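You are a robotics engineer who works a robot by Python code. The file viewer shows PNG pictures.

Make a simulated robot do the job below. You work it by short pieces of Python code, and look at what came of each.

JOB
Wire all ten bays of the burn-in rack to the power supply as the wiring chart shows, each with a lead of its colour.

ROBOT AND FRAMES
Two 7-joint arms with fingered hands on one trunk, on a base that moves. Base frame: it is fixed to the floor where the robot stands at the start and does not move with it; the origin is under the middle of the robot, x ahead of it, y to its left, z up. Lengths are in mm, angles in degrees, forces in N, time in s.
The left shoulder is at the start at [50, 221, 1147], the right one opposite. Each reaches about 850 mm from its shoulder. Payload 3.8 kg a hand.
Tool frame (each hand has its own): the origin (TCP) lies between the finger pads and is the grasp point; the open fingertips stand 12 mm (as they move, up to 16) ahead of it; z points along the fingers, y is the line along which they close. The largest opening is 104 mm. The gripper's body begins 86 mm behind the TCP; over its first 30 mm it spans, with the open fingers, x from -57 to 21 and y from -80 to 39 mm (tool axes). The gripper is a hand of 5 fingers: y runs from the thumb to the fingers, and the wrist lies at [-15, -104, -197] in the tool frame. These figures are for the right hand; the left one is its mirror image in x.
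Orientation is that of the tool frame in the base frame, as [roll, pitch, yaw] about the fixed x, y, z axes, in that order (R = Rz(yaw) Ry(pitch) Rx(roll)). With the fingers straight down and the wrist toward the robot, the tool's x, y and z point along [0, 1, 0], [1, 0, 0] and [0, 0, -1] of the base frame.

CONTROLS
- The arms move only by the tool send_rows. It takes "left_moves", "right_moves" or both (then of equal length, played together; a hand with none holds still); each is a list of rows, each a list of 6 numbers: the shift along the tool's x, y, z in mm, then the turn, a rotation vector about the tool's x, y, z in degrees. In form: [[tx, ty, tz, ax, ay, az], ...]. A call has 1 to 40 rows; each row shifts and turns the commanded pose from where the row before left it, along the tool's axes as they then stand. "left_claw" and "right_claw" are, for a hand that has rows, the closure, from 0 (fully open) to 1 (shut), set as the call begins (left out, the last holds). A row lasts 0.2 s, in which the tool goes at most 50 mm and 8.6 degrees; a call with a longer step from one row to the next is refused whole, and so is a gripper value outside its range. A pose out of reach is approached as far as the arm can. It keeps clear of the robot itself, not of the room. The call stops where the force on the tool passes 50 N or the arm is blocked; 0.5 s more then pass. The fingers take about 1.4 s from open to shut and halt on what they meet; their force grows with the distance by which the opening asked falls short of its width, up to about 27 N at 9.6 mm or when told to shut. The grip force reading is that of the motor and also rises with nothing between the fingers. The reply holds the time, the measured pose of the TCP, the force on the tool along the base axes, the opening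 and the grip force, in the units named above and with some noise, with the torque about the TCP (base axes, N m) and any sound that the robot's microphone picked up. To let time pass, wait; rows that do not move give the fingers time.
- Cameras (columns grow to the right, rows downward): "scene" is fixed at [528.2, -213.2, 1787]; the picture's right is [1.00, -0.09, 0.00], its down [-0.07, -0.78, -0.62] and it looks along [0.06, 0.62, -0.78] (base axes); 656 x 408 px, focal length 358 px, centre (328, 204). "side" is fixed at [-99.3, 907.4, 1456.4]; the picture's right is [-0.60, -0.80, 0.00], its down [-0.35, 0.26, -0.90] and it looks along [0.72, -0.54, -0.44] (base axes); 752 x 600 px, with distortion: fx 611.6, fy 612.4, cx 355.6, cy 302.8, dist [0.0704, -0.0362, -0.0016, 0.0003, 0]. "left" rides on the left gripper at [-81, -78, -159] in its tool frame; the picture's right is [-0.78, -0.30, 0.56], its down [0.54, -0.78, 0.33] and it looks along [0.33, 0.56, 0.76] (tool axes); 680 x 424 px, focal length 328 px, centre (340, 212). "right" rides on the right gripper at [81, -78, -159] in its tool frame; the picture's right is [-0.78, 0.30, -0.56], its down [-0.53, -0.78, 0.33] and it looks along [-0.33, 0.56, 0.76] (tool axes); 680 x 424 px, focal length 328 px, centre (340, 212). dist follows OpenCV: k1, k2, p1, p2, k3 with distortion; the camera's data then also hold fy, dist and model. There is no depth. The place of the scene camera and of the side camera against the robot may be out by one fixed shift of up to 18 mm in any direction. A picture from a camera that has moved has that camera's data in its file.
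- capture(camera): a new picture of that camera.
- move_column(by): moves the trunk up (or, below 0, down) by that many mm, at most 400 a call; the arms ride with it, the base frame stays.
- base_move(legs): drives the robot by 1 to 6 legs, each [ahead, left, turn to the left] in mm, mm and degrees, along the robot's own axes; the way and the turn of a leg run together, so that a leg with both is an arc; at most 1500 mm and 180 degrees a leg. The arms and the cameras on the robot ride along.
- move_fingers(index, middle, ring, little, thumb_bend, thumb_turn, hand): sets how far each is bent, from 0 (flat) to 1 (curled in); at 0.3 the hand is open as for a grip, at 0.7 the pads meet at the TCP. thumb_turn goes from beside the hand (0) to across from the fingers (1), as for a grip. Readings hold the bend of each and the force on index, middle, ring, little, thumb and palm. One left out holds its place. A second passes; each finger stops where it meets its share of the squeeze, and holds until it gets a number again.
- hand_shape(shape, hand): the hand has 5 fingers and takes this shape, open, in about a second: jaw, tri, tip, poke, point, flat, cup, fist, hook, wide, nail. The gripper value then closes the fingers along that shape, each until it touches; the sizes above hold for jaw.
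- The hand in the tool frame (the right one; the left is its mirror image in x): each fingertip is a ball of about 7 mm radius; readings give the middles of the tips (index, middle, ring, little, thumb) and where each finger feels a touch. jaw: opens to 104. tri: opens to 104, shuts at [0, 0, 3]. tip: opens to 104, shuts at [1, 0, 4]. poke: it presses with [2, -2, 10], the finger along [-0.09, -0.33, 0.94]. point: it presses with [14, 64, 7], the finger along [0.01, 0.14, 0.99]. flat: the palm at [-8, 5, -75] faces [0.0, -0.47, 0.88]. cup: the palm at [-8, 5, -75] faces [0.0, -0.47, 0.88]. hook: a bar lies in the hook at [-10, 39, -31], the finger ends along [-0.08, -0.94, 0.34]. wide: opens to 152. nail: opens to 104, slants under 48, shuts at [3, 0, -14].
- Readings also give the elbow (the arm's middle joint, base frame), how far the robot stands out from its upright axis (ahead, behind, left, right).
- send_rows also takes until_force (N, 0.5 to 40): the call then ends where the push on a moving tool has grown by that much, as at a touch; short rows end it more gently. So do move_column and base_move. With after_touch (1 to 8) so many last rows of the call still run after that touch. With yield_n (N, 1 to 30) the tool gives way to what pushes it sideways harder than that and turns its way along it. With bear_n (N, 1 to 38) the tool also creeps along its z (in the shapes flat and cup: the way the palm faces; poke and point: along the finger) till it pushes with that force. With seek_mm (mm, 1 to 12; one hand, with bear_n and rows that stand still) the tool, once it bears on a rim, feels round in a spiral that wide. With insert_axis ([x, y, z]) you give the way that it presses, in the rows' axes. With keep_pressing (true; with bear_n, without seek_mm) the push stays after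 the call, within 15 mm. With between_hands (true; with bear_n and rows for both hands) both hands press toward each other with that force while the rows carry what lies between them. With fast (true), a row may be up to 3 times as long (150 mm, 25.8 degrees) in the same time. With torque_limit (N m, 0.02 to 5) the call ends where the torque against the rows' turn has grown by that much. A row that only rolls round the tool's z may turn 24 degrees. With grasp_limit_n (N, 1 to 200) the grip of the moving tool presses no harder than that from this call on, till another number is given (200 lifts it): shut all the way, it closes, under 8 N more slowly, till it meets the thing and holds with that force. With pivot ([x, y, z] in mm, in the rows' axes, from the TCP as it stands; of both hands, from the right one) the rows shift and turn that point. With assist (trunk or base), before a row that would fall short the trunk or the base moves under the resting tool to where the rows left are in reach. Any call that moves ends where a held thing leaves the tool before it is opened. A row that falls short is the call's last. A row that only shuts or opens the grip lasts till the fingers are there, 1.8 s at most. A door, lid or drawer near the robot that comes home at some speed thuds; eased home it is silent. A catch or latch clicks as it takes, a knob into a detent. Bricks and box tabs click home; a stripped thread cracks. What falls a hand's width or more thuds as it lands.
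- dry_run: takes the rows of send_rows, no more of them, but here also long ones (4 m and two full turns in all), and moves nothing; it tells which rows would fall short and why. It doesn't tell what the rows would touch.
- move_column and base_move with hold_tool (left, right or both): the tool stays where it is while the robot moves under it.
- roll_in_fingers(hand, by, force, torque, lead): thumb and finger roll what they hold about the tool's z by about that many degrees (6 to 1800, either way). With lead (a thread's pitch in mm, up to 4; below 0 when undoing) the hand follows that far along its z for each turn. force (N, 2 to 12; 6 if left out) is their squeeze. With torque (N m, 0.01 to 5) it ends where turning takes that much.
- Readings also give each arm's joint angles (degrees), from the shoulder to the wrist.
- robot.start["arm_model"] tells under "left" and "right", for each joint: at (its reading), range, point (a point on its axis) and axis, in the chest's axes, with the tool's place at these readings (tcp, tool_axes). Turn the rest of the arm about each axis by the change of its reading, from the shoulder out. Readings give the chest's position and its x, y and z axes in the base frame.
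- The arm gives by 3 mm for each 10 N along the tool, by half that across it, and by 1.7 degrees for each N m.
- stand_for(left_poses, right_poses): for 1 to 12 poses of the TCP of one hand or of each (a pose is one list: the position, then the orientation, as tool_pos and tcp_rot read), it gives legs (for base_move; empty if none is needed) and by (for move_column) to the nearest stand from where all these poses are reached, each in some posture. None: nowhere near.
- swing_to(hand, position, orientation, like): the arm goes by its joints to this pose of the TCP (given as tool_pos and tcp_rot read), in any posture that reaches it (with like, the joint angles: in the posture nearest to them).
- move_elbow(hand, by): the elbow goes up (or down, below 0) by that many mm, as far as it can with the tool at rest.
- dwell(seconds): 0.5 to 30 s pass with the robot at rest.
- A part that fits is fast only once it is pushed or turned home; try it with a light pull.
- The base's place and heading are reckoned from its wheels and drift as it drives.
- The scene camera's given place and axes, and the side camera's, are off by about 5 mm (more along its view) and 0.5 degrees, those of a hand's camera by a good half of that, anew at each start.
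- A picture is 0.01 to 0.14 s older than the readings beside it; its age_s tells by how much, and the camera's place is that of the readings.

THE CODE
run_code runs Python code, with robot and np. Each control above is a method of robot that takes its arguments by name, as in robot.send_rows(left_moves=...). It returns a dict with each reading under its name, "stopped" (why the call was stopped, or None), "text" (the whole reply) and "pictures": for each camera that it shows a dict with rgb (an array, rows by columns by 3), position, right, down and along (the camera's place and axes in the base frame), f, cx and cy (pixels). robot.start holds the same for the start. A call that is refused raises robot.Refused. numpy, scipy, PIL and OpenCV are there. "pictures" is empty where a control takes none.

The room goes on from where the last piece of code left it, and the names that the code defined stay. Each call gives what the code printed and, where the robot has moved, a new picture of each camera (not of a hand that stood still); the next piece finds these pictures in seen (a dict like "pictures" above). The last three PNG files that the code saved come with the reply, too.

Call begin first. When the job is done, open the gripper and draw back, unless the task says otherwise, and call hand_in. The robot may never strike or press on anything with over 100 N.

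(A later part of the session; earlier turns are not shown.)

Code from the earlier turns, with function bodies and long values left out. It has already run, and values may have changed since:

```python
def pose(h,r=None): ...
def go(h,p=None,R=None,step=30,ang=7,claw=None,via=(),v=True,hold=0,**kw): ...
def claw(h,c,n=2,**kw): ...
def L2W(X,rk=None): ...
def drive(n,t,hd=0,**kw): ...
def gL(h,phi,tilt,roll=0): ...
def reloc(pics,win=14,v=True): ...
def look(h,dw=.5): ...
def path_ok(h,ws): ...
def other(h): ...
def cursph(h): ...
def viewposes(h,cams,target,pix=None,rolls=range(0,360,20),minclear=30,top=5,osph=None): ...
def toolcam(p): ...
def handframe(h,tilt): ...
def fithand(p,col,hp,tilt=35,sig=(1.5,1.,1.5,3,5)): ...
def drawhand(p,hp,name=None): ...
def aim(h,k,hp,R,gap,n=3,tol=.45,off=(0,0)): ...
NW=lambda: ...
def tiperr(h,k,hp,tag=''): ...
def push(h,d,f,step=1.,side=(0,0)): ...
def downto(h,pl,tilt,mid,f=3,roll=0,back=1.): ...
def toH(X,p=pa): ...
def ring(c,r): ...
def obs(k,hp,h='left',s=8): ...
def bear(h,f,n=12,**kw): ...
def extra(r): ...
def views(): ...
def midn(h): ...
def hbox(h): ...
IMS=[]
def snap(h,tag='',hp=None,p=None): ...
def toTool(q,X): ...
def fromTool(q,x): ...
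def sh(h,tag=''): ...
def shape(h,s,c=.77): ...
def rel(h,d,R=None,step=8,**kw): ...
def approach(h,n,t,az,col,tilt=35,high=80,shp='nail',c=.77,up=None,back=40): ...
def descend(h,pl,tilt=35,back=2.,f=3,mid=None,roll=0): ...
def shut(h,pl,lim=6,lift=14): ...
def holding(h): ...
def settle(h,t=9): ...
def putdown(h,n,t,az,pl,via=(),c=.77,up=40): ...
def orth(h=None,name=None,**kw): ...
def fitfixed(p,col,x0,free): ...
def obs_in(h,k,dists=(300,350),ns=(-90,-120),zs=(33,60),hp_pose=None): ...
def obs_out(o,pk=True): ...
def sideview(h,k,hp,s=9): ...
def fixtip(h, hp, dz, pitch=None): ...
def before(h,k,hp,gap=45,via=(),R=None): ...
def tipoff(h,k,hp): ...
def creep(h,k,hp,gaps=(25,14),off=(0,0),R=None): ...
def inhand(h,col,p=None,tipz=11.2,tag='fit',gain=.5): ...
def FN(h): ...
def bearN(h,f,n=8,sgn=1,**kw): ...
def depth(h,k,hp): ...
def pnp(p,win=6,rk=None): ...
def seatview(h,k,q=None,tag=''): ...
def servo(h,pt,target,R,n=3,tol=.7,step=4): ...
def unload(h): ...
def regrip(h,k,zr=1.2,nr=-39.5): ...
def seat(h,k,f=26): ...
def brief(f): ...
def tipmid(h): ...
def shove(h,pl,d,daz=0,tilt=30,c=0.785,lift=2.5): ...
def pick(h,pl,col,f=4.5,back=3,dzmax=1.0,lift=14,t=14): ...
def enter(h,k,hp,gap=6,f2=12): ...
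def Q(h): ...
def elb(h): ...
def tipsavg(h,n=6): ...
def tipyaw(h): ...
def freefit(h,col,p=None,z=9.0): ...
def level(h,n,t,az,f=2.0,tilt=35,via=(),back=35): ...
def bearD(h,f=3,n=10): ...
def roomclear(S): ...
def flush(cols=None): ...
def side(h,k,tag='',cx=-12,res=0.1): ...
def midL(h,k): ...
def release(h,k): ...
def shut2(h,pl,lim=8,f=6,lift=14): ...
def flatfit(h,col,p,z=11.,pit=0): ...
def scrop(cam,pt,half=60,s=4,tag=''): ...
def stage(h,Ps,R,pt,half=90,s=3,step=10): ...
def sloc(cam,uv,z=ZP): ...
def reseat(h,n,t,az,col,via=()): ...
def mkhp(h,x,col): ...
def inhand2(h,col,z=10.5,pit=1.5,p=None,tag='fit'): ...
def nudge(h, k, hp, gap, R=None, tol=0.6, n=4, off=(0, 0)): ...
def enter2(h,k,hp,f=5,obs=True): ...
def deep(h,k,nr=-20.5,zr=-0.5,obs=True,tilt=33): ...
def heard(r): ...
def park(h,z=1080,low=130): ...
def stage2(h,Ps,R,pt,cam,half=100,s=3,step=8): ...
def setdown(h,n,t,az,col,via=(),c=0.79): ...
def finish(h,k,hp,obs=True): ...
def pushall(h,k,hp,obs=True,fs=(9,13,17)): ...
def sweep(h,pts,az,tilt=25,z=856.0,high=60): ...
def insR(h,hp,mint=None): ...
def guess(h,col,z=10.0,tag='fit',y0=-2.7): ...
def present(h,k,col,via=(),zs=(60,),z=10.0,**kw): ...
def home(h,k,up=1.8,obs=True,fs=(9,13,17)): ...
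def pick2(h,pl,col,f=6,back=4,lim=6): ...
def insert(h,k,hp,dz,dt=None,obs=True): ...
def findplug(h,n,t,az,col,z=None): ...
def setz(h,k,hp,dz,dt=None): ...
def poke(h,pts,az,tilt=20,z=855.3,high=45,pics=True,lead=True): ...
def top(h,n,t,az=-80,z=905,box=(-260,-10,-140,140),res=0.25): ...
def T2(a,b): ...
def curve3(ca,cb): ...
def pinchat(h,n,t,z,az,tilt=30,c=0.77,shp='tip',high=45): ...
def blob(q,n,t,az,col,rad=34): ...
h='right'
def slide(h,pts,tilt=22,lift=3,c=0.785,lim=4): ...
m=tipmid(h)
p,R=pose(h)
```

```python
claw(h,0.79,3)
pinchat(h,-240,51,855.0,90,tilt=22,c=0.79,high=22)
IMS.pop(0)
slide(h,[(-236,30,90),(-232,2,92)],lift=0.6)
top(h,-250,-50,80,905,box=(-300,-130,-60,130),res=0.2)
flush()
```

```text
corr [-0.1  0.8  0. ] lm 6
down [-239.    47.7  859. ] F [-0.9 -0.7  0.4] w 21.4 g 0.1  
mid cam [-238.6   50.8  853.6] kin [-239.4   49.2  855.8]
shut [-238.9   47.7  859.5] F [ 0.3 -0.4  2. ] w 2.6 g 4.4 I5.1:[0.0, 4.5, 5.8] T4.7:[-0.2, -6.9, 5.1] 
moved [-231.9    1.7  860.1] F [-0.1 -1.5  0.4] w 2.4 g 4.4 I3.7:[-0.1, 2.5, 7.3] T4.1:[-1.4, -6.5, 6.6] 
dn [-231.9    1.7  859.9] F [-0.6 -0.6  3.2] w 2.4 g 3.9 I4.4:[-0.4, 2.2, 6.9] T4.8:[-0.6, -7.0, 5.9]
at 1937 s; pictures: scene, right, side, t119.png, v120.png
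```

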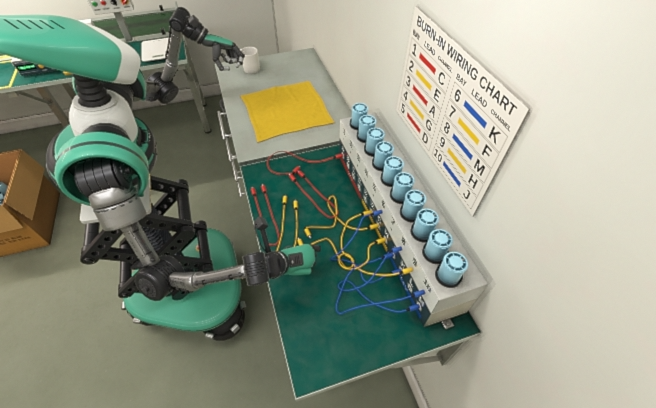

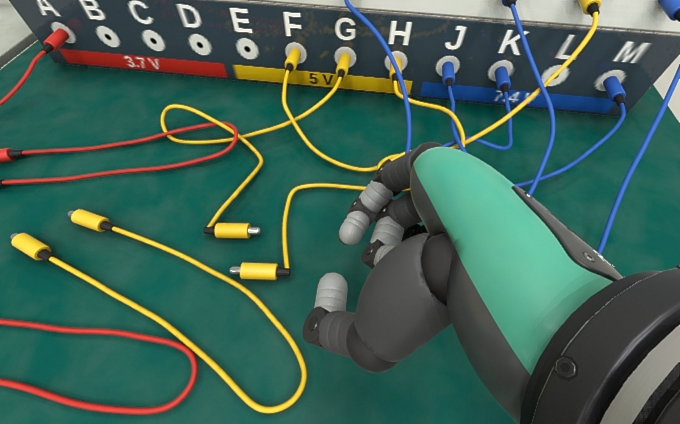

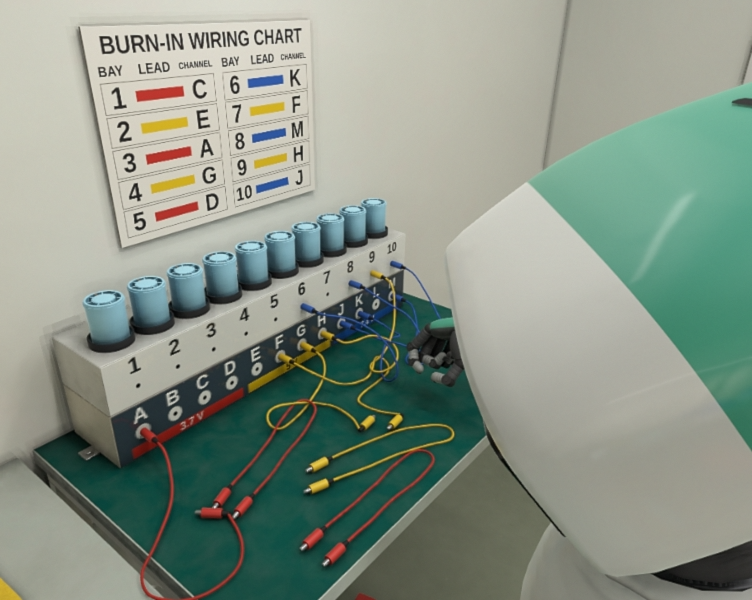

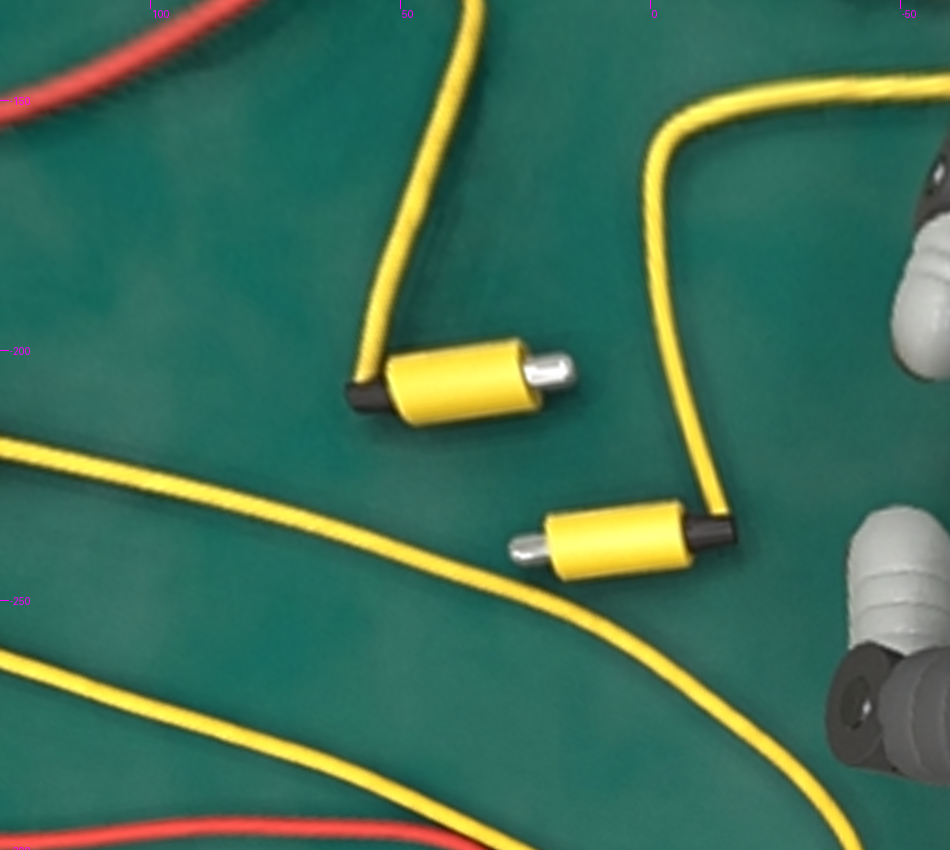

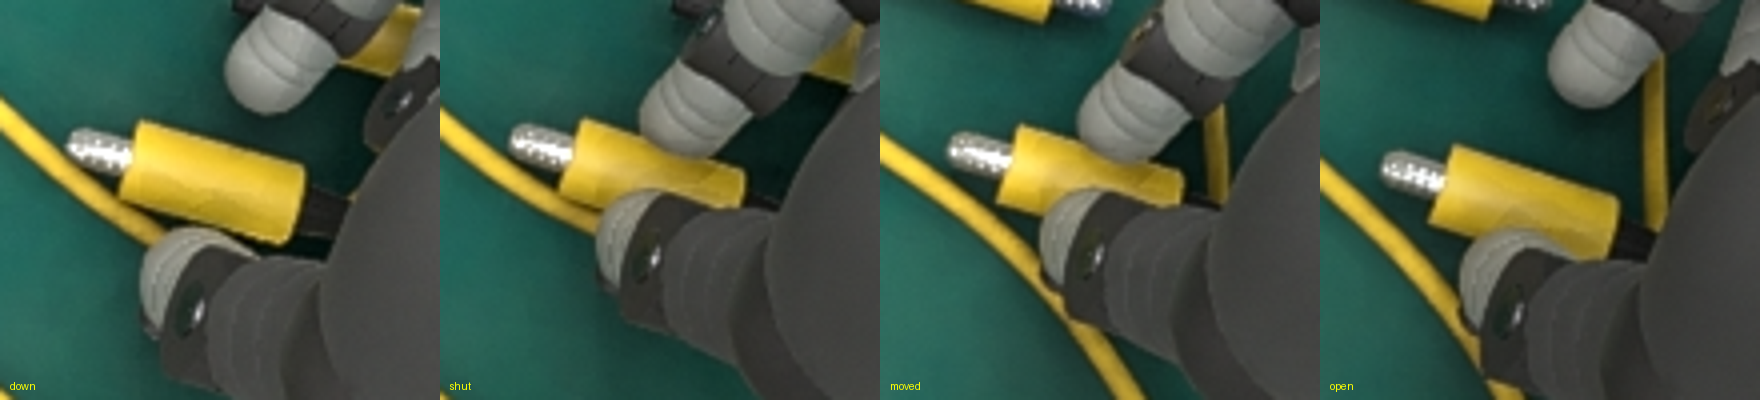

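```python
def dragcord(h,p0,d,az,tilt=22,f=1.5,high=40):
    shape(h,'tip',1.0); claw(h,1,3,grasp_limit_n=4)
    m=tipmid(h); R=gL(h,az,tilt); G=L2W([p0[0],p0[1],856])-R@m
    ws=[(G+[0,0,high],R),(G+[0,0,8],R)]
    if not path_ok(h,ws+[(G,R)]): return
    go(h,*ws[-1],via=ws[:-1],step=15,v=False,hold=1)
    bearD(h,f,10); sh(h,'on'); snap(h,'on')
    rel(h,[d[0],d[1],0],step=4,hold=1); sh(h,'drag'); snap(h,'drag')
    rel(h,[0,0,12],step=4); rel(h,[0,0,25],step=10)
dragcord(h,(-268,-6),(-26,5),54)
top(h,-250,-50,80,905,box=(-330,-130,-90,130),res=0.25)
flush()
```

```text
on [-267.1   -7.4  861.2] F [-0.7  0.4 -0.3] w 0.0 g 4.2  
drag [-293.5   -1.5  860.4] F [0.4 1.9 0.6] w 0.0 g 4.0
at 1957 s; pictures: scene, right, side, t121.png, v122.png
```

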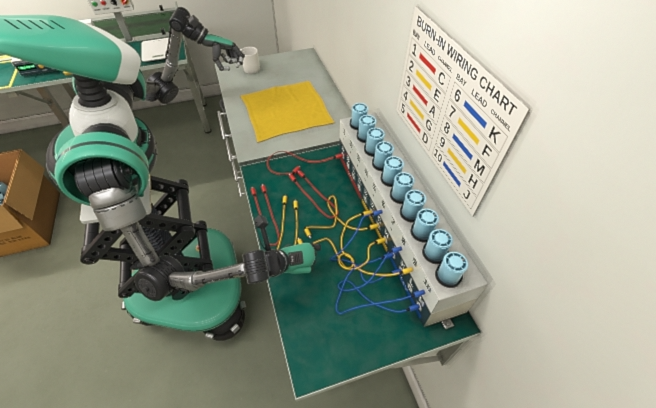

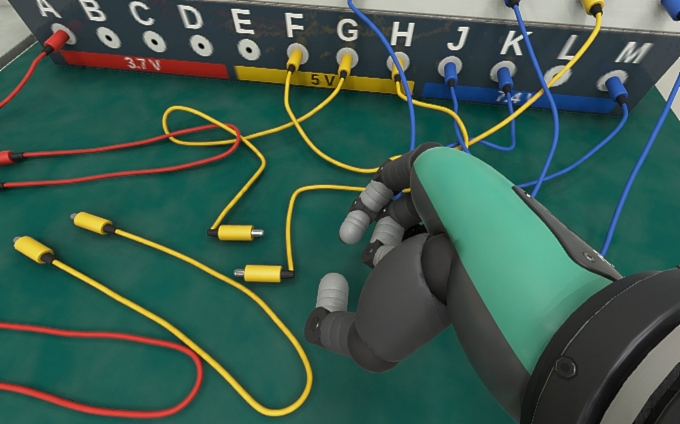

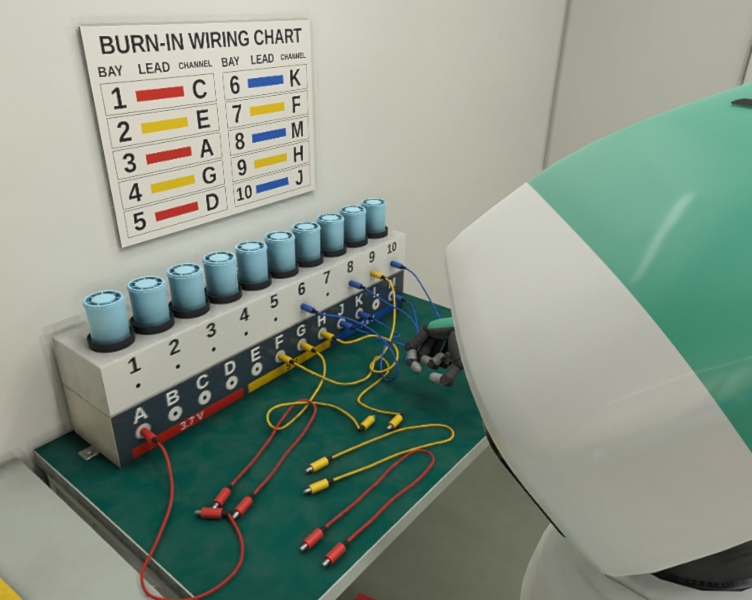

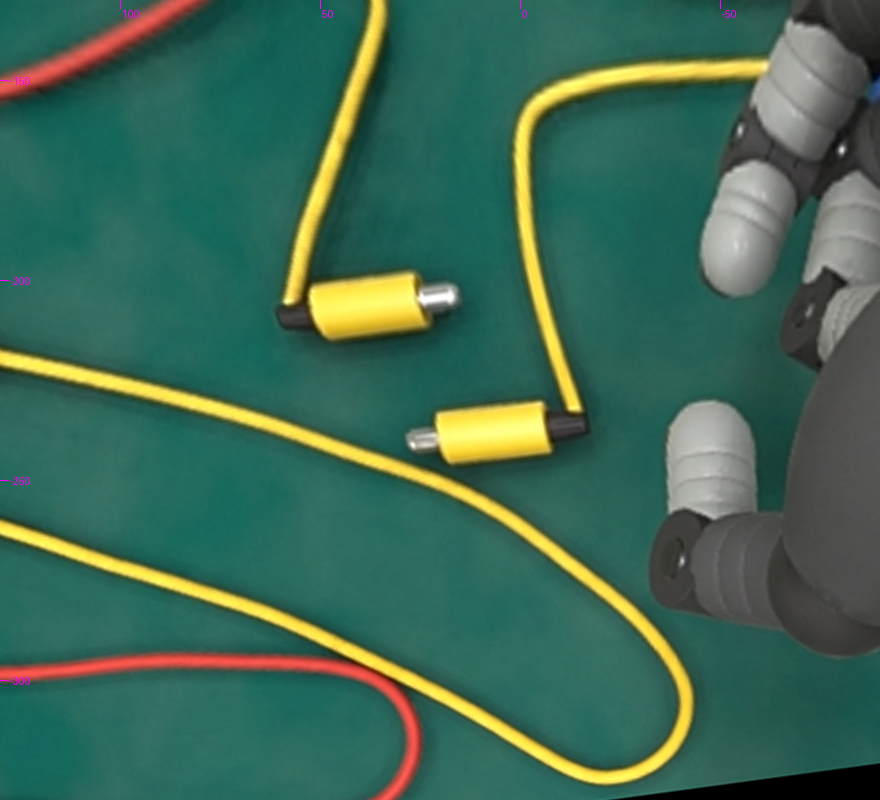

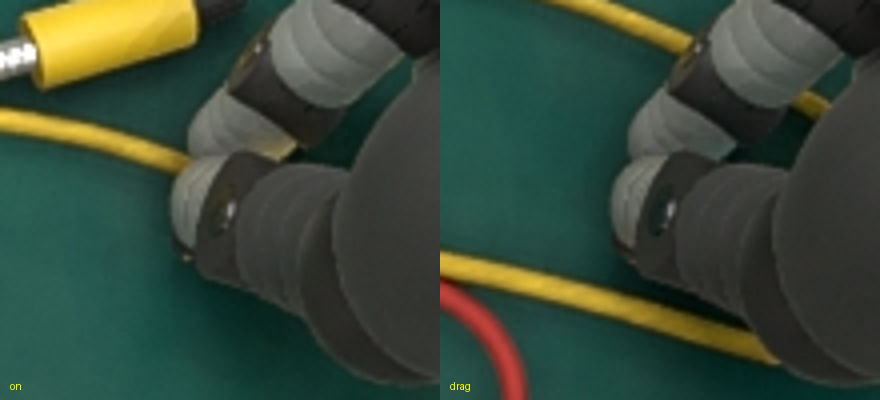

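```python
def dragcord(h,p0,d,az,tilt=22,f=3,high=40):
    shape(h,'tip',1.0); claw(h,1,3,grasp_limit_n=4)
    m=tipmid(h); R=gL(h,az,tilt); G=L2W([p0[0],p0[1],856])-R@m
    ws=[(G+[0,0,high],R),(G+[0,0,8],R)]
    if not path_ok(h,ws+[(G,R)]): return
    go(h,*ws[-1],via=ws[:-1],step=15,v=False,hold=1)
    go(h,G+[0,0,1],R,step=3,v=False)
    bearD(h,f,10); sh(h,'on'); snap(h,'on')
    rel(h,[d[0],d[1],0],step=4,hold=1); sh(h,'drag'); snap(h,'drag')
    rel(h,[0,0,12],step=4); rel(h,[0,0,25],step=10)
dragcord(h,(-266,-4),(-24,5),54)
top(h,-250,-50,80,905,box=(-330,-130,-90,130),res=0.25)
flush()
```

```text
on [-264.    -8.6  857.6] F [1.4 0.3 2.6] w 0.0 g 3.8  
drag [-286.6   -2.6  857.1] F [ 1.3 -0.5  2.7] w 0.0 g 3.8
at 1977 s; pictures: scene, side, t123.png, v124.png
```

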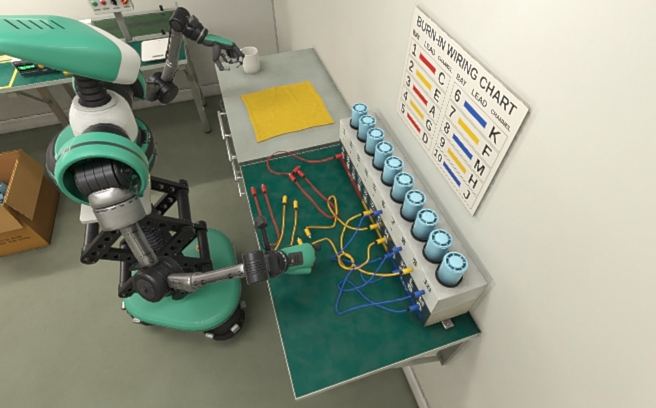

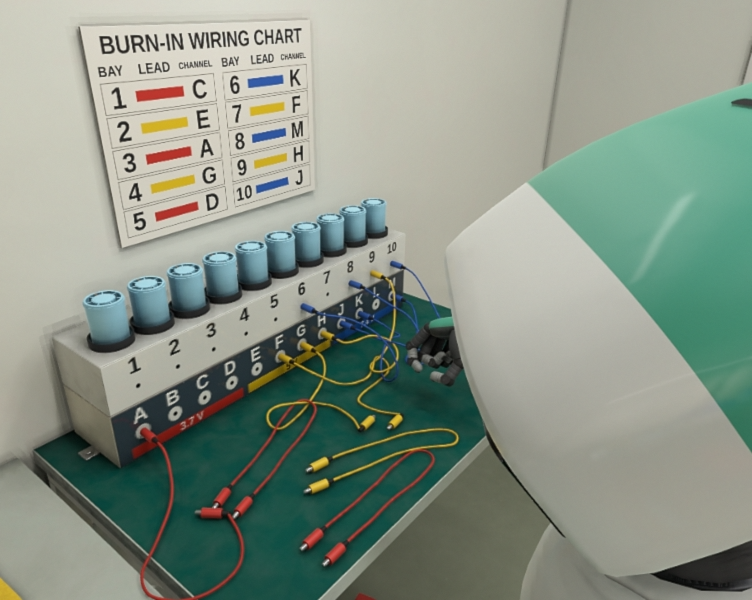

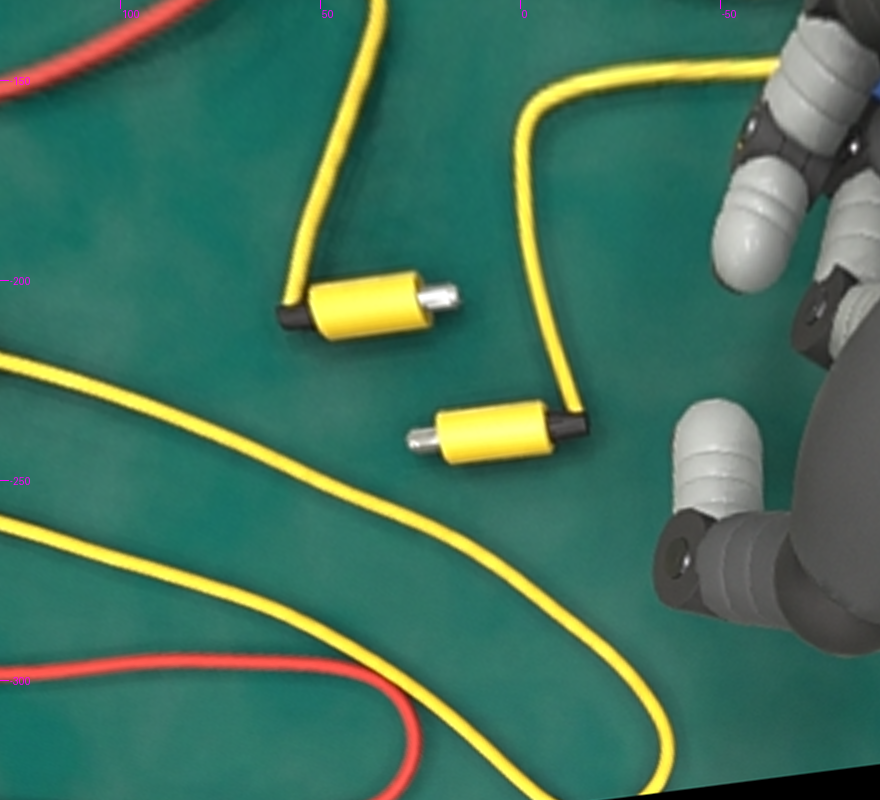

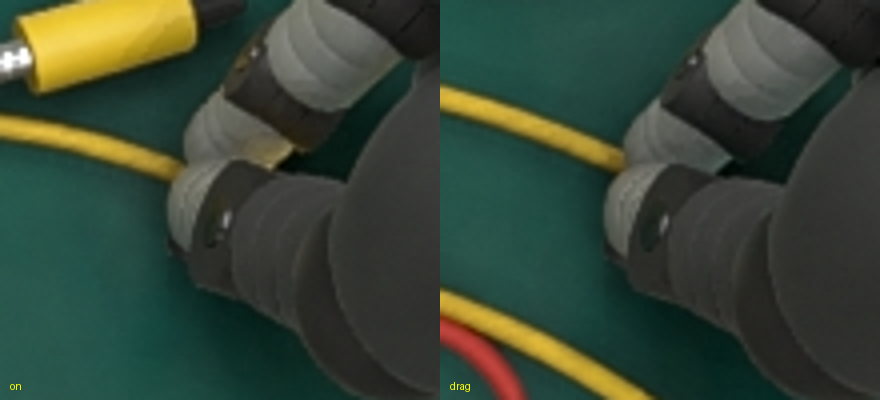

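```python
pl=approach(h,-238,6.5,96,'y',high=15)
hp=pick2(h,pl,'y') if pl else None
flush()
```

```text
q [ 19.  36.  27.  89.  72. -90.  -8.] elbow [-604.  -29.  923.]
blob [   0.2 -238.1    6.7   95.3  336.2]
plug [-238.1    5.9  853. ] az 96.3 lm 0 rep [0. 0. 0.] rms 0.067
down [-236.6    7.3  841. ] F [-0.7  0.7  5.7] w 24.2 g 0.1 R2.0:[-34.2, 24.9, -28.6] L4.1:[-47.4, 12.5, -41.2] 
plug from pinch (along,left,up) [ 4.6  0.2 -1.2] lm 0 dz -1.3
shut [-236.7    7.4  840.7] F [ 2.4 -1.1  3.4] w 6.2 g 6.2 I6.5:[3.9, 4.4, -11.3] R0.3:[-33.8, 17.1, -27.9] L0.4:[-48.3, 10.6, -40.4] T5.6:[1.9, -7.5, -12.8] 
lift [-235.8    8.6  853.3] F [ 0.2 -0.1  0.2] w 6.2 g 3.3 I3.6:[2.7, 3.5, -12.3] T3.5:[2.5, -7.1, -13.4] 
   flat yaw 0.0 -> pitch 7.4 w 6.2
inhand [-1.7  2.2 10.   4.   7.4] tip [19.5  3.7 12.8] 0.181
at 1991 s; pictures: scene, right, side, v125.png
```

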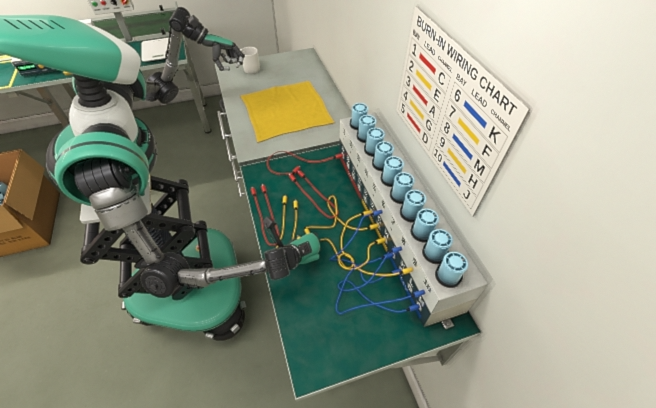

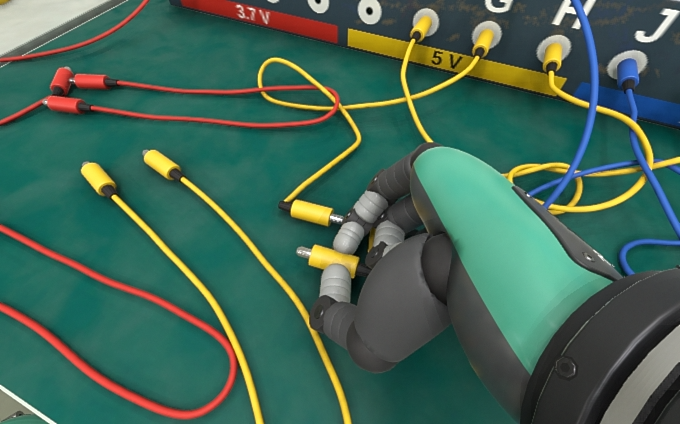

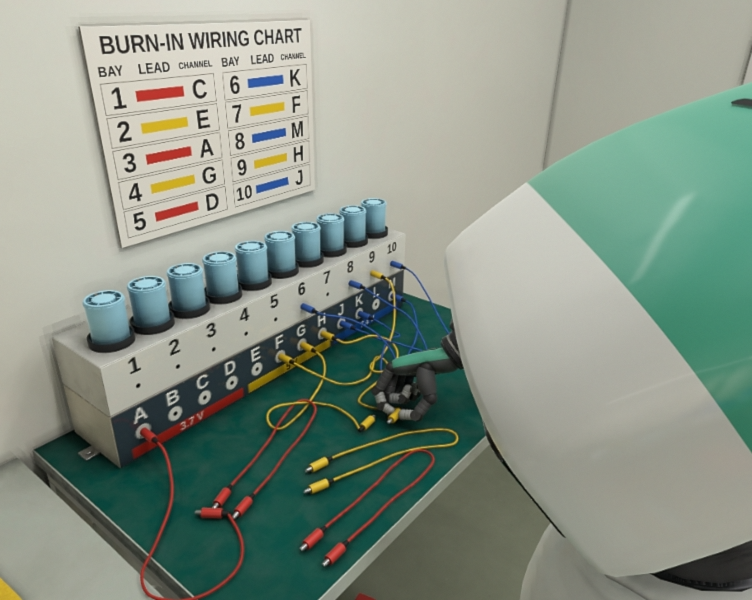

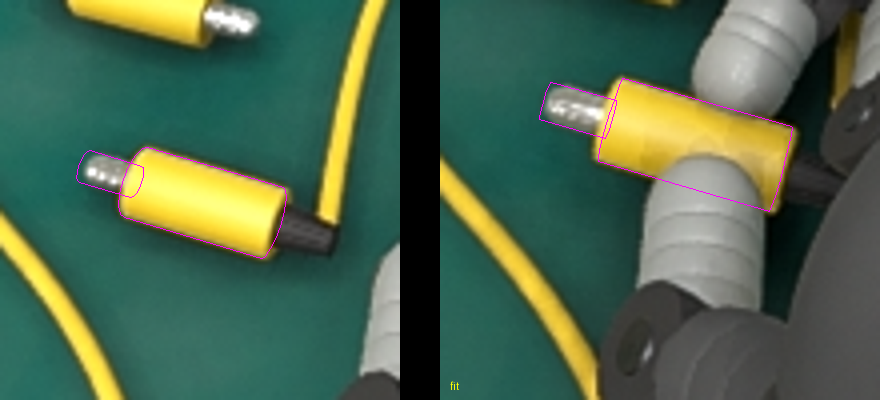

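```python
ws=[(L2W([-236,5,880]),gL(h,92,35)),(L2W([-232,-5,925]),gL(h,55,34))]
if path_ok(h,ws): go(h,*ws[-1],via=ws[:-1],step=9,ang=4,v=False)
drive(-732,275,hold_tool='right')
reloc([look('right'),look('left')])
ws=[(L2W([-205,-35,965]),gL(h,30,33)),(L2W([-165,-80,978]),gL(h,12,32))]
if path_ok(h,ws): go(h,*ws[-1],via=ws[:-1],step=9,ang=4,v=False)
sh(h,'high'); hp=guess(h,'y'); scrop('scene',[-120,-80,900],60,5,'high'); scrop('side',[-120,-80,900],75,4,'high')
flush()
```

```text
base [-733.62  274.17    0.97] None
reloc [16, 14] moved [0.13 2.97 0.16] res 0.05
high [-164.4  -79.   977.2] F [ 0.1 -1.  -0.5] w 5.3 g 3.1 I2.4:[2.7, 5.1, -12.0] T2.3:[2.2, -7.1, -13.4] 
   flat yaw -0.9 -> pitch 9.1 w 5.3
inhand [-1.1  2.6 10.   6.5  9.1] tip [20.   5.  13.4] 0.181
at 2002 s; pictures: scene, right, left, side, v126.png
```

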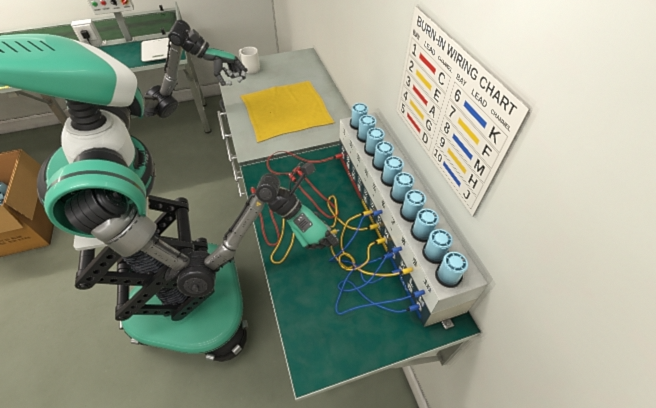

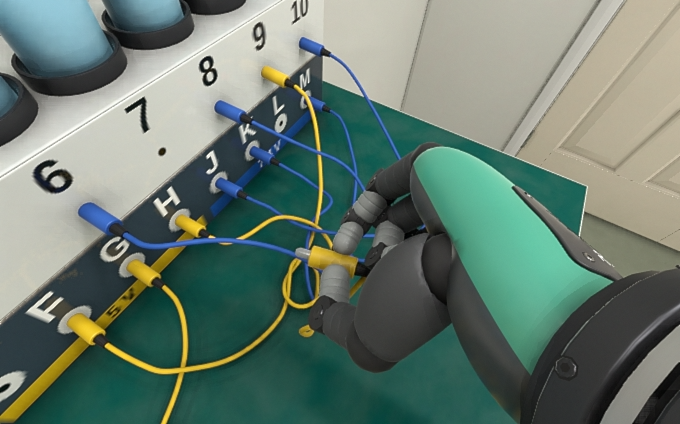

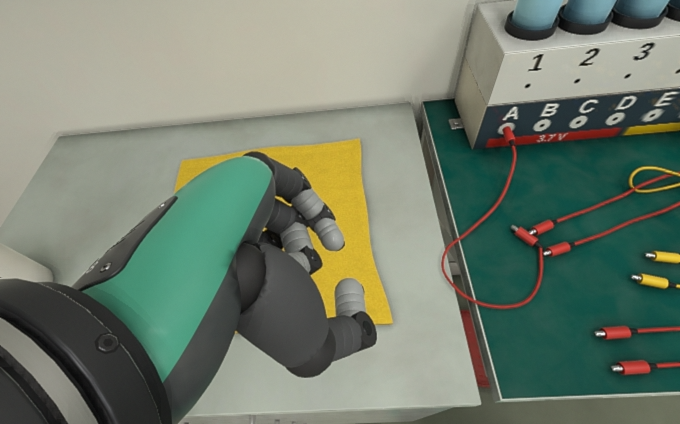

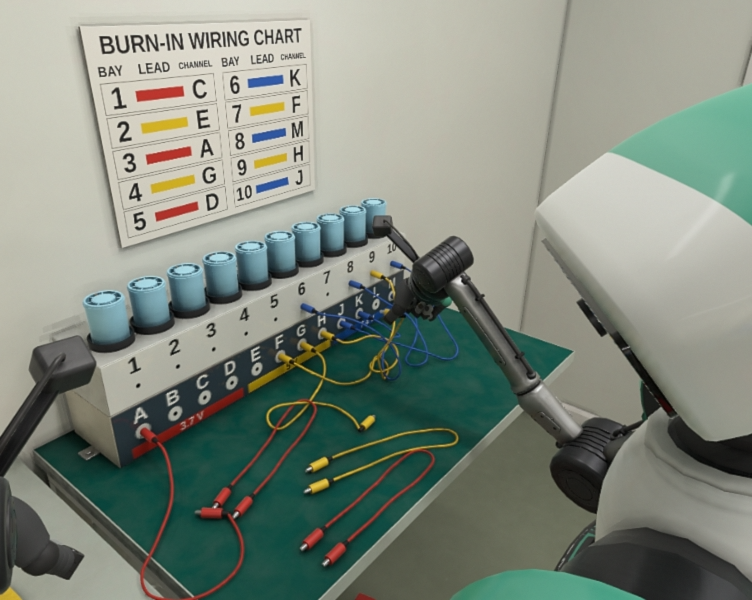

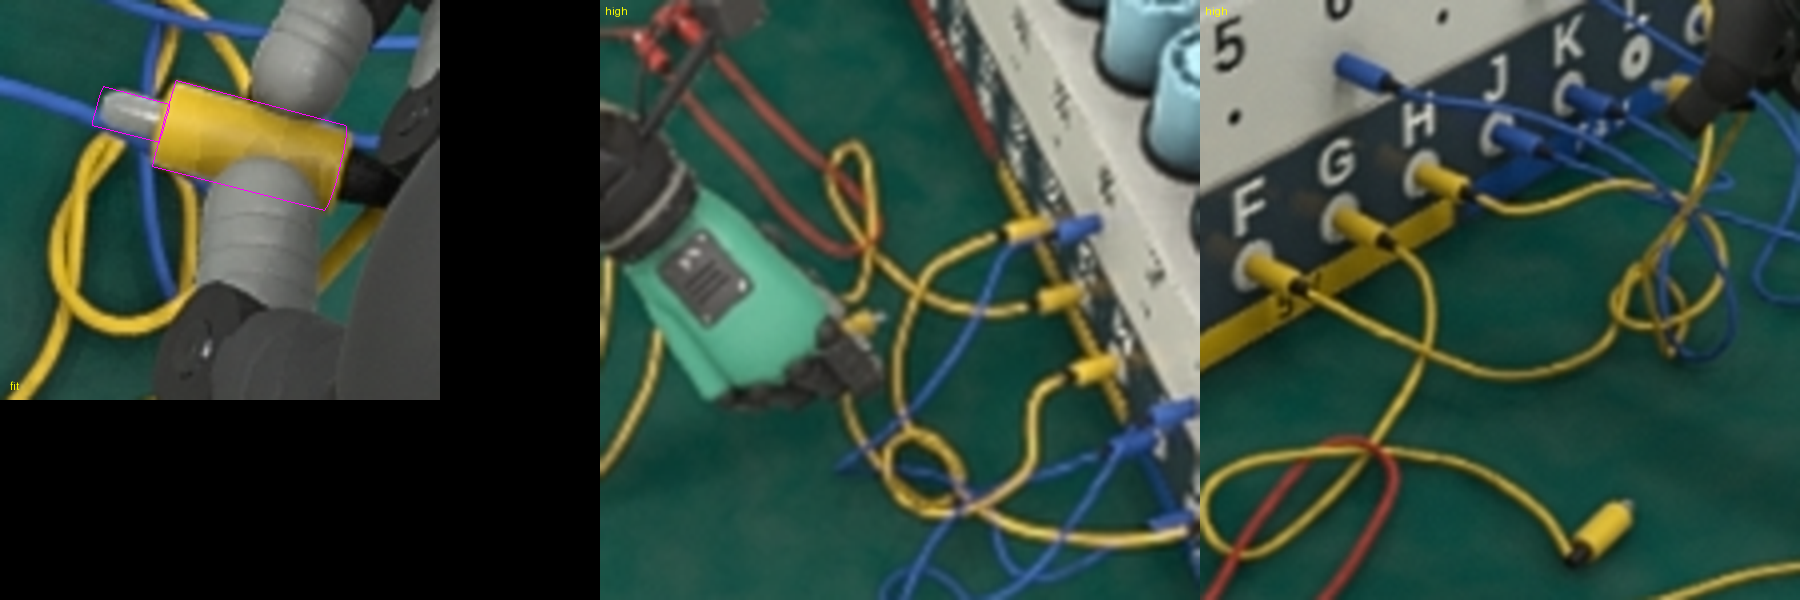

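```python
hp=present(h,'7','y',via=[(L2W([-115,-97,970]),gL(h,0,28))])
flush()
```

```text
flat yaw -0.2 -> pitch 7.7 w 5.3
inhand [-1.2  2.5 10.   6.3  7.7] tip [20.   4.9 12.9] 0.177
before [-69.6 -99.7 951.4] F [0.  0.3 0.4] w 5.3 g 3.4 I2.3:[3.0, 4.0, -11.8] T2.3:[3.0, -7.4, -12.7] 
q [  56.   13.   -8.   76.  -25. -102.   94.] elbow [-448.   -3.  973.]
   flat yaw 0.4 -> pitch 6.7 w 5.3
inhand [-1.6  2.9 10.   4.   6.7] tip [19.7  4.4 12.5] 0.189
  gap 32 tip [-31.1   1.6   0.6] lm 8
  gap 22 tip [-21.9  -0.4  -0.5] lm 7
 at [-8.9 -1.4 -0.6] [ 63.  12.  -8.  63. -25. -94.  95.] clear 14.0
view [ -90.  253. 1023.] [ 84.   9. -77.  63. -58.  55. -38.] m 32 cl 63
own lm 0 obs lm 5 tip [-8.6 -1.5 -0.9] axis [ 1.   -0.01 -0.02]
at 2019 s; pictures: scene, right, left, side, v127.png
```

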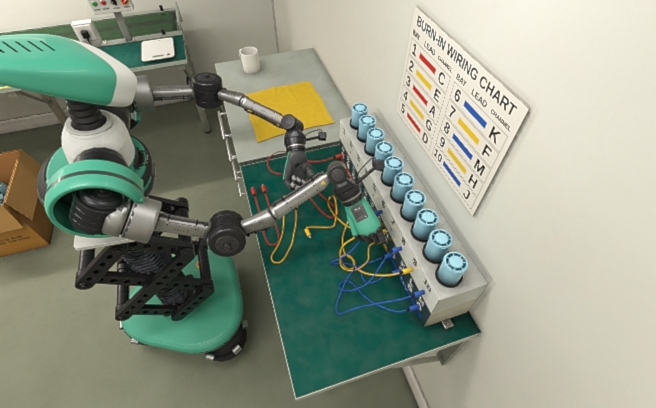

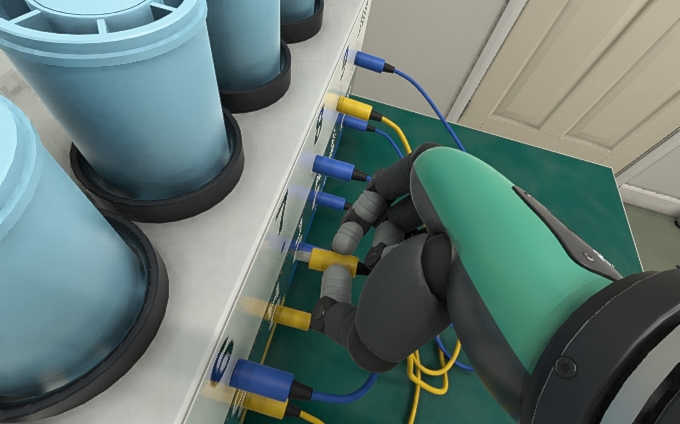

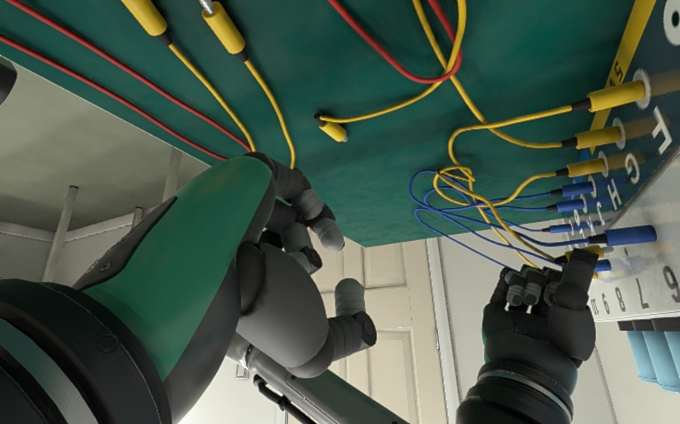

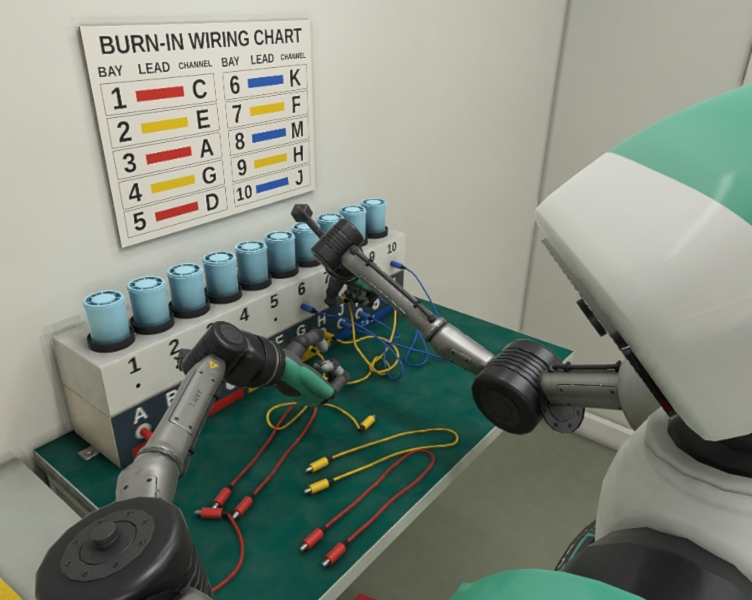

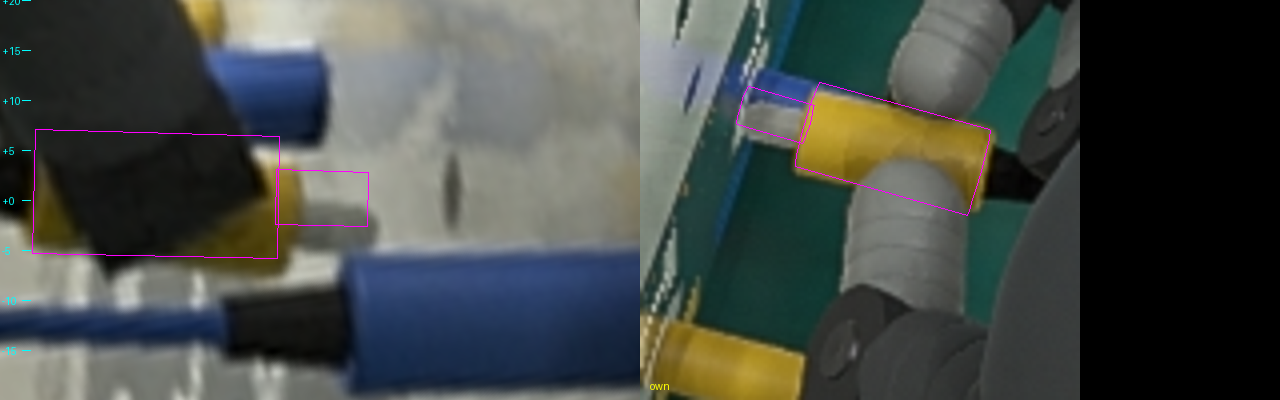

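```python
brief(fixtip); brief(setz); brief(nudge); brief(enter2); brief(pushall); brief(sideview); brief(mkhp)
```

```text
## fixtip (h, hp, dz, pitch=None)
SV 'qa' [] ->qa; SV 'T' [] ->T; unit T, qa 'position' [] - (1) ->d, T; d, dz d SV 'v' [] unary_nega @ / * + ->T2; dict hp (1) ->hp; toTool qa, T2 (2) hp 'tip' ->; pitch ?NONE hp 'x' [] .copy (0) ->x, x; 3 copy copy [] 0.47 SG h [] * pitch * -= swap swap ->; x 4 copy copy [] pitch += swap swap ->; x, hp 'x' ->; FF h [] dirv x 3 [] x 4 [] (2) @ hp 'a' ->; hp 'tip' [] 21.5 hp 'a' [] * - hp 'c' ->; print 'tip now' FF h [] .T hp 'tip' [] @ .round 1 (1) hp 'x' [] 3 None binary_sli (3) ; hp return_val
## setz (h, k, hp, dz, dt=None)
depth h, k hp (3) ->d; dt ?NOT_NONE d 1 [] 0.45 SG h [] * d 2 [] dz - * + ->dt; KOFF h [] A 0 dt, d 1 [] - dz, d 2 [] - B3 (1) + KOFF h ->; return_con
## nudge (h, k, hp, gap, R=None, tol=0.6, n=4, off=(0, 0))
range n (1) get_iter for_iter ->i; A gap unary_nega off 0 [] off 1 [] B3 (1) depth h, k hp (3) - ->d; i to_bool ?FALSE np .hypot d 1 [] d 2 [] (2) tol bool(<) ?FALSE abs d 0 [] (1) 1.5 bool(<) ?FALSE ; jump_forwa rel h, d i 0 bool(==) ?FALSE 1 jump_forwa 0.8 * R 3 1 ('step', 'hold') (5) ->r; jump_backw end_for ; depth h, k hp (3) return_val
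## enter2 (h, k, hp, f=5, obs=True)
print ' at' nudge h, k hp 2.0 (4) .round 1 (1) (2) ; depth h, k hp (3) ->d; rel h A B0 (2.0, 0, 0) list_exten (1) d - 1 4 1 ('step', 'until_force', 'hold') (5) ->r; sh h 'mouth' (2) ; depth h, k hp (3) ->d; print ' depth' d .round 1 (1) (2) ; obs to_bool ?FALSE side h, k 'mouth' (3) ; snap h 'mouth' hp (3) ; d 0 [] 0.8 bool(<) ?FALSE r 'stopped' [] to_bool ?FALSE print 'ON THE FACE' (1) ; d return_val bearN h, f 7 12 ('n', 'grasp_limit_n') (4) ; sh h 'b%d' f % (2) ; depth h, k hp (3) ->d; print ' depth' d .round 1 (1) (2) ; obs to_bool ?FALSE side h, k 'b%d' f % (3) ; snap h 'b%d' f % hp (3) ; d return_val
## pushall (h, k, hp, obs=True, fs=(9, 13, 17))
fs get_iter for_iter ->f; bearN h, f 7 24 ('n', 'grasp_limit_n') (4) ->r; sh h 'b%d' f % (2) ; depth h, k hp (3) ->d; print ' depth' d .round 1 (1) (2) ; heard r (1) to_bool ?FALSE FN h (1) 0 [] -12 bool(>) ?FALSE holding h (1) to_bool ?FALSE bearN h 14 6 ('n',) (3) ; sh h 'firm' (2) ; print ' depth' depth h, k hp (3) .round 1 (1) (2) ; snap h 'snap' hp (3) ; ; return_con holding h (1) to_bool ?FALSE r, h '_width' + [] 3.4 bool(<) ?TRUE d 0 [] 13.5 bool(>) ?TRUE jump_backw ; jump_forwa end_for ; snap h 'stopped' hp (3) ; obs to_bool ?FALSE side h, k 'stopped' (3) ; return_con
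## sideview (h, k, hp, s=9)
pnp look h (1) (1) ->qa; pnp cap other h (1) (1) (1) ->qr; fromTool qa, hp 'tip' [] (2) ->T; fromTool qa, hp 'tip' [] hp 'a' [] + (2) T - ->a; print 'own lm' qa 'n' [] 'obs lm' qr 'n' [] 'tip' W2L T (1) sock_local k (1) - .round 1 (1) 'axis' a Rz RK 'th' [] (1) @ .round 3 (1) (8) ; T NW (0) 5 * - ->o; unit o qr 'position' [] - (1) ->d; unit NW (0) d NW (0) d @ * - (1) ->u; A B0 (0, 0, -1.0) list_exten (1) ->v; unit v d v d @ * - u v u @ * - (1) ->v; 0.1 ->res; Image .fromarray rectify qr o u v 640 400 res (7) (1) ->im; ImageDraw .Draw im (1) ->D; d o qr res u v B6 <code object px at 0x7f30f34b3910, file  make_funct set_functi ->px; PR PL unary_nega PIN - 0.3 + PIN unary_nega 0.3 + B3 2.75 PIN unary_nega 0 B3 B2 get_iter for_iter unpack_seq ->r_, s0; ->s1; unit np .cross a d (2) (1) ->w, px; T, a s0 * + w, r_ * + T, a s1 * + w, r_ * + T, a s1 * + w, r_ * - T, a s0 * + w, r_ * - B4 (1) ->P, D; .line np .r_ P, P None 1 binary_sli B2 [] get_iter x swap B0 swap get_iter for_iter ->x; tuple x (1) list_appen jump_backw end_for ; swap ->x; (255, 0, 255) ('fill',) (2) ; jump_backw end_for ; range 0 400 50 (3) get_iter for_iter ->y; D .text 2 y 5 - B2 '%+d' round 200 y - res * (1) % (0, 255, 255) ('fill',) (3) ; D .line 22 y 30 y B4 (0, 255, 255) ('fill',) (2) ; jump_backw end_for ; IMS .append im (1) ; snap h 'own' hp, qa 'raw' [] (4) ; SV .update qa qr T, a u v o ('qa', 'qr', 'T', 'a', 'u', 'v', 'o') (7) ; qa qr B2 return_val swap ; swap ->x; reraise
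## mkhp (h, x, col)
FF h [] ->F; dict F, x None 3 binary_sli @ F dirv x 3 [] x 4 [] (2) @ x, col ('c', 'a', 'x', 'col') (4) ->hp, hp; 'c' [] 21.5 hp 'a' [] * + hp 'tip' ->; hp return_val
at 2019 s; pictures: none, as the robot has not moved
```

```python
hp=fixtip(h,hp,-2.7,pitch=-4.5)
print(depth(h,'7',hp))
R=insR(h,hp)
print(nudge(h,'7',hp,8,R=R))
sideview(h,'7',hp); flush()
```

```text
tip now [20.5  3.   9.6] [1.92 2.22]
[-8.54 -2.85 -3.37]
[-8.56 -0.03  0.81]
own lm 6 obs lm 5 tip [-7.5 -0.2  0.5] axis [ 1.   -0.   -0.02]
at 2023 s; pictures: scene, right, side, v128.png
```

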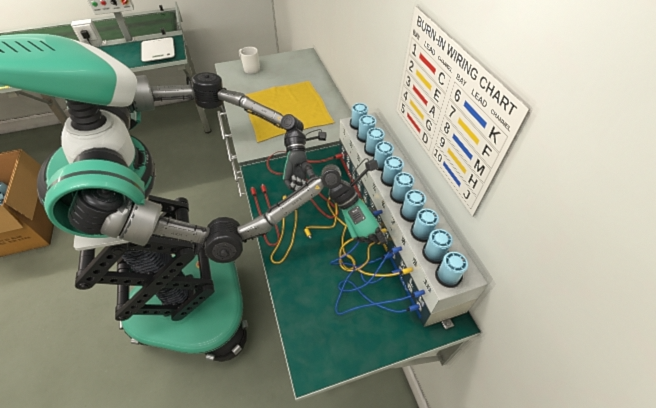

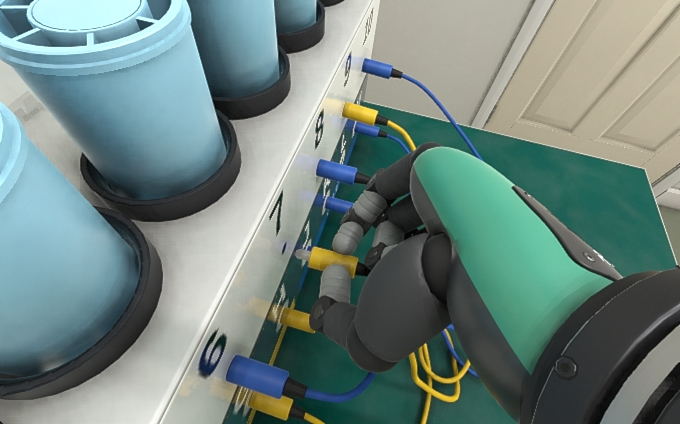

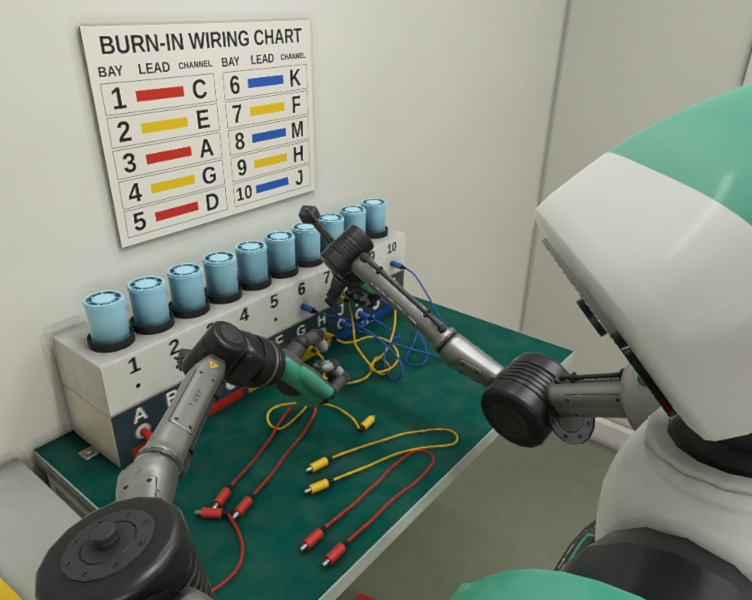

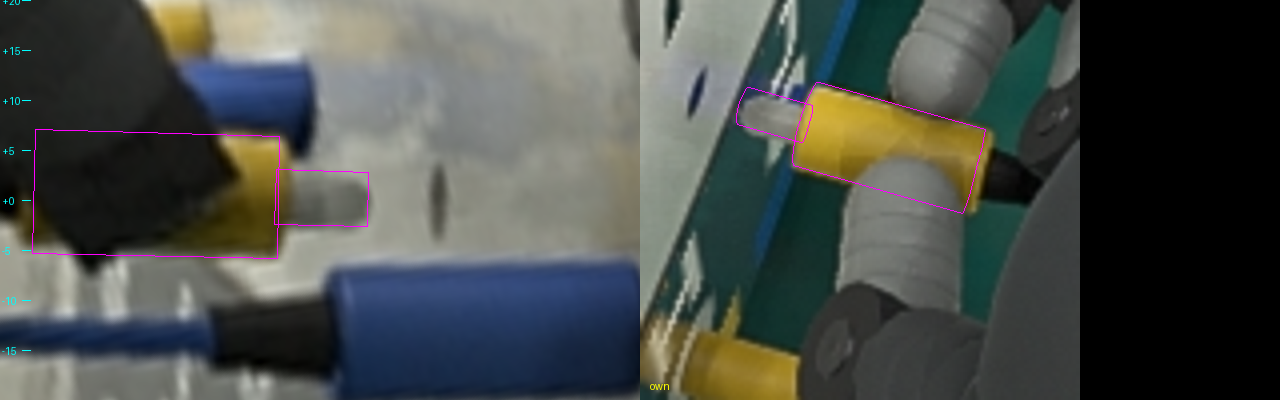

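```python
got=insert(h,'7',hp,0.2,dt=-0.1); print(got)
flush()
```

```text
at [-3.6 -0.3  0.7]
mouth [-18.5 -99.6 955.6] F [-1.4 -0.3  1. ] w 5.7 g 3.5 I3.7:[0.8, 3.8, -9.0] T3.7:[0.8, -6.5, -11.0] 
 depth [1.8 0.6 0.7]
b5 [ -16.  -100.   955.7] F [-4.2 -0.6 -0.4] w 5.0 g 12.0 I11.2:[1.7, 4.2, -7.7] T10.8:[1.6, -8.0, -9.3] 
 depth [4.3 0.1 0.8]
b9 [ -14.7 -101.3  954.7] F [-8.2  0.3 -1. ] w 4.1 g 24.1 I21.2:[1.7, 4.0, -7.9] T20.4:[2.2, -7.4, -7.7] 
 depth [ 5.6 -1.2 -0.2]
b13 [ -11.9 -100.3  953.5] F [-8.1  0.8  0.1] w 4.3 g 23.7 I21.9:[1.9, 3.8, -8.0] T20.4:[2.9, -6.4, -9.3] 
 depth [ 8.3 -0.3 -1.4]
   >> ['heard: snap']
b17 [  -7.8 -100.8  954.4] F [-16.2   0.9  -3.4] w 4.3 g 24.3 I22.8:[2.0, 4.4, -8.1] T22.1:[1.7, -7.3, -9.4] 
 depth [12.5 -0.8 -0.5]
True
at 2043 s; pictures: scene, right, side, v129.png
```

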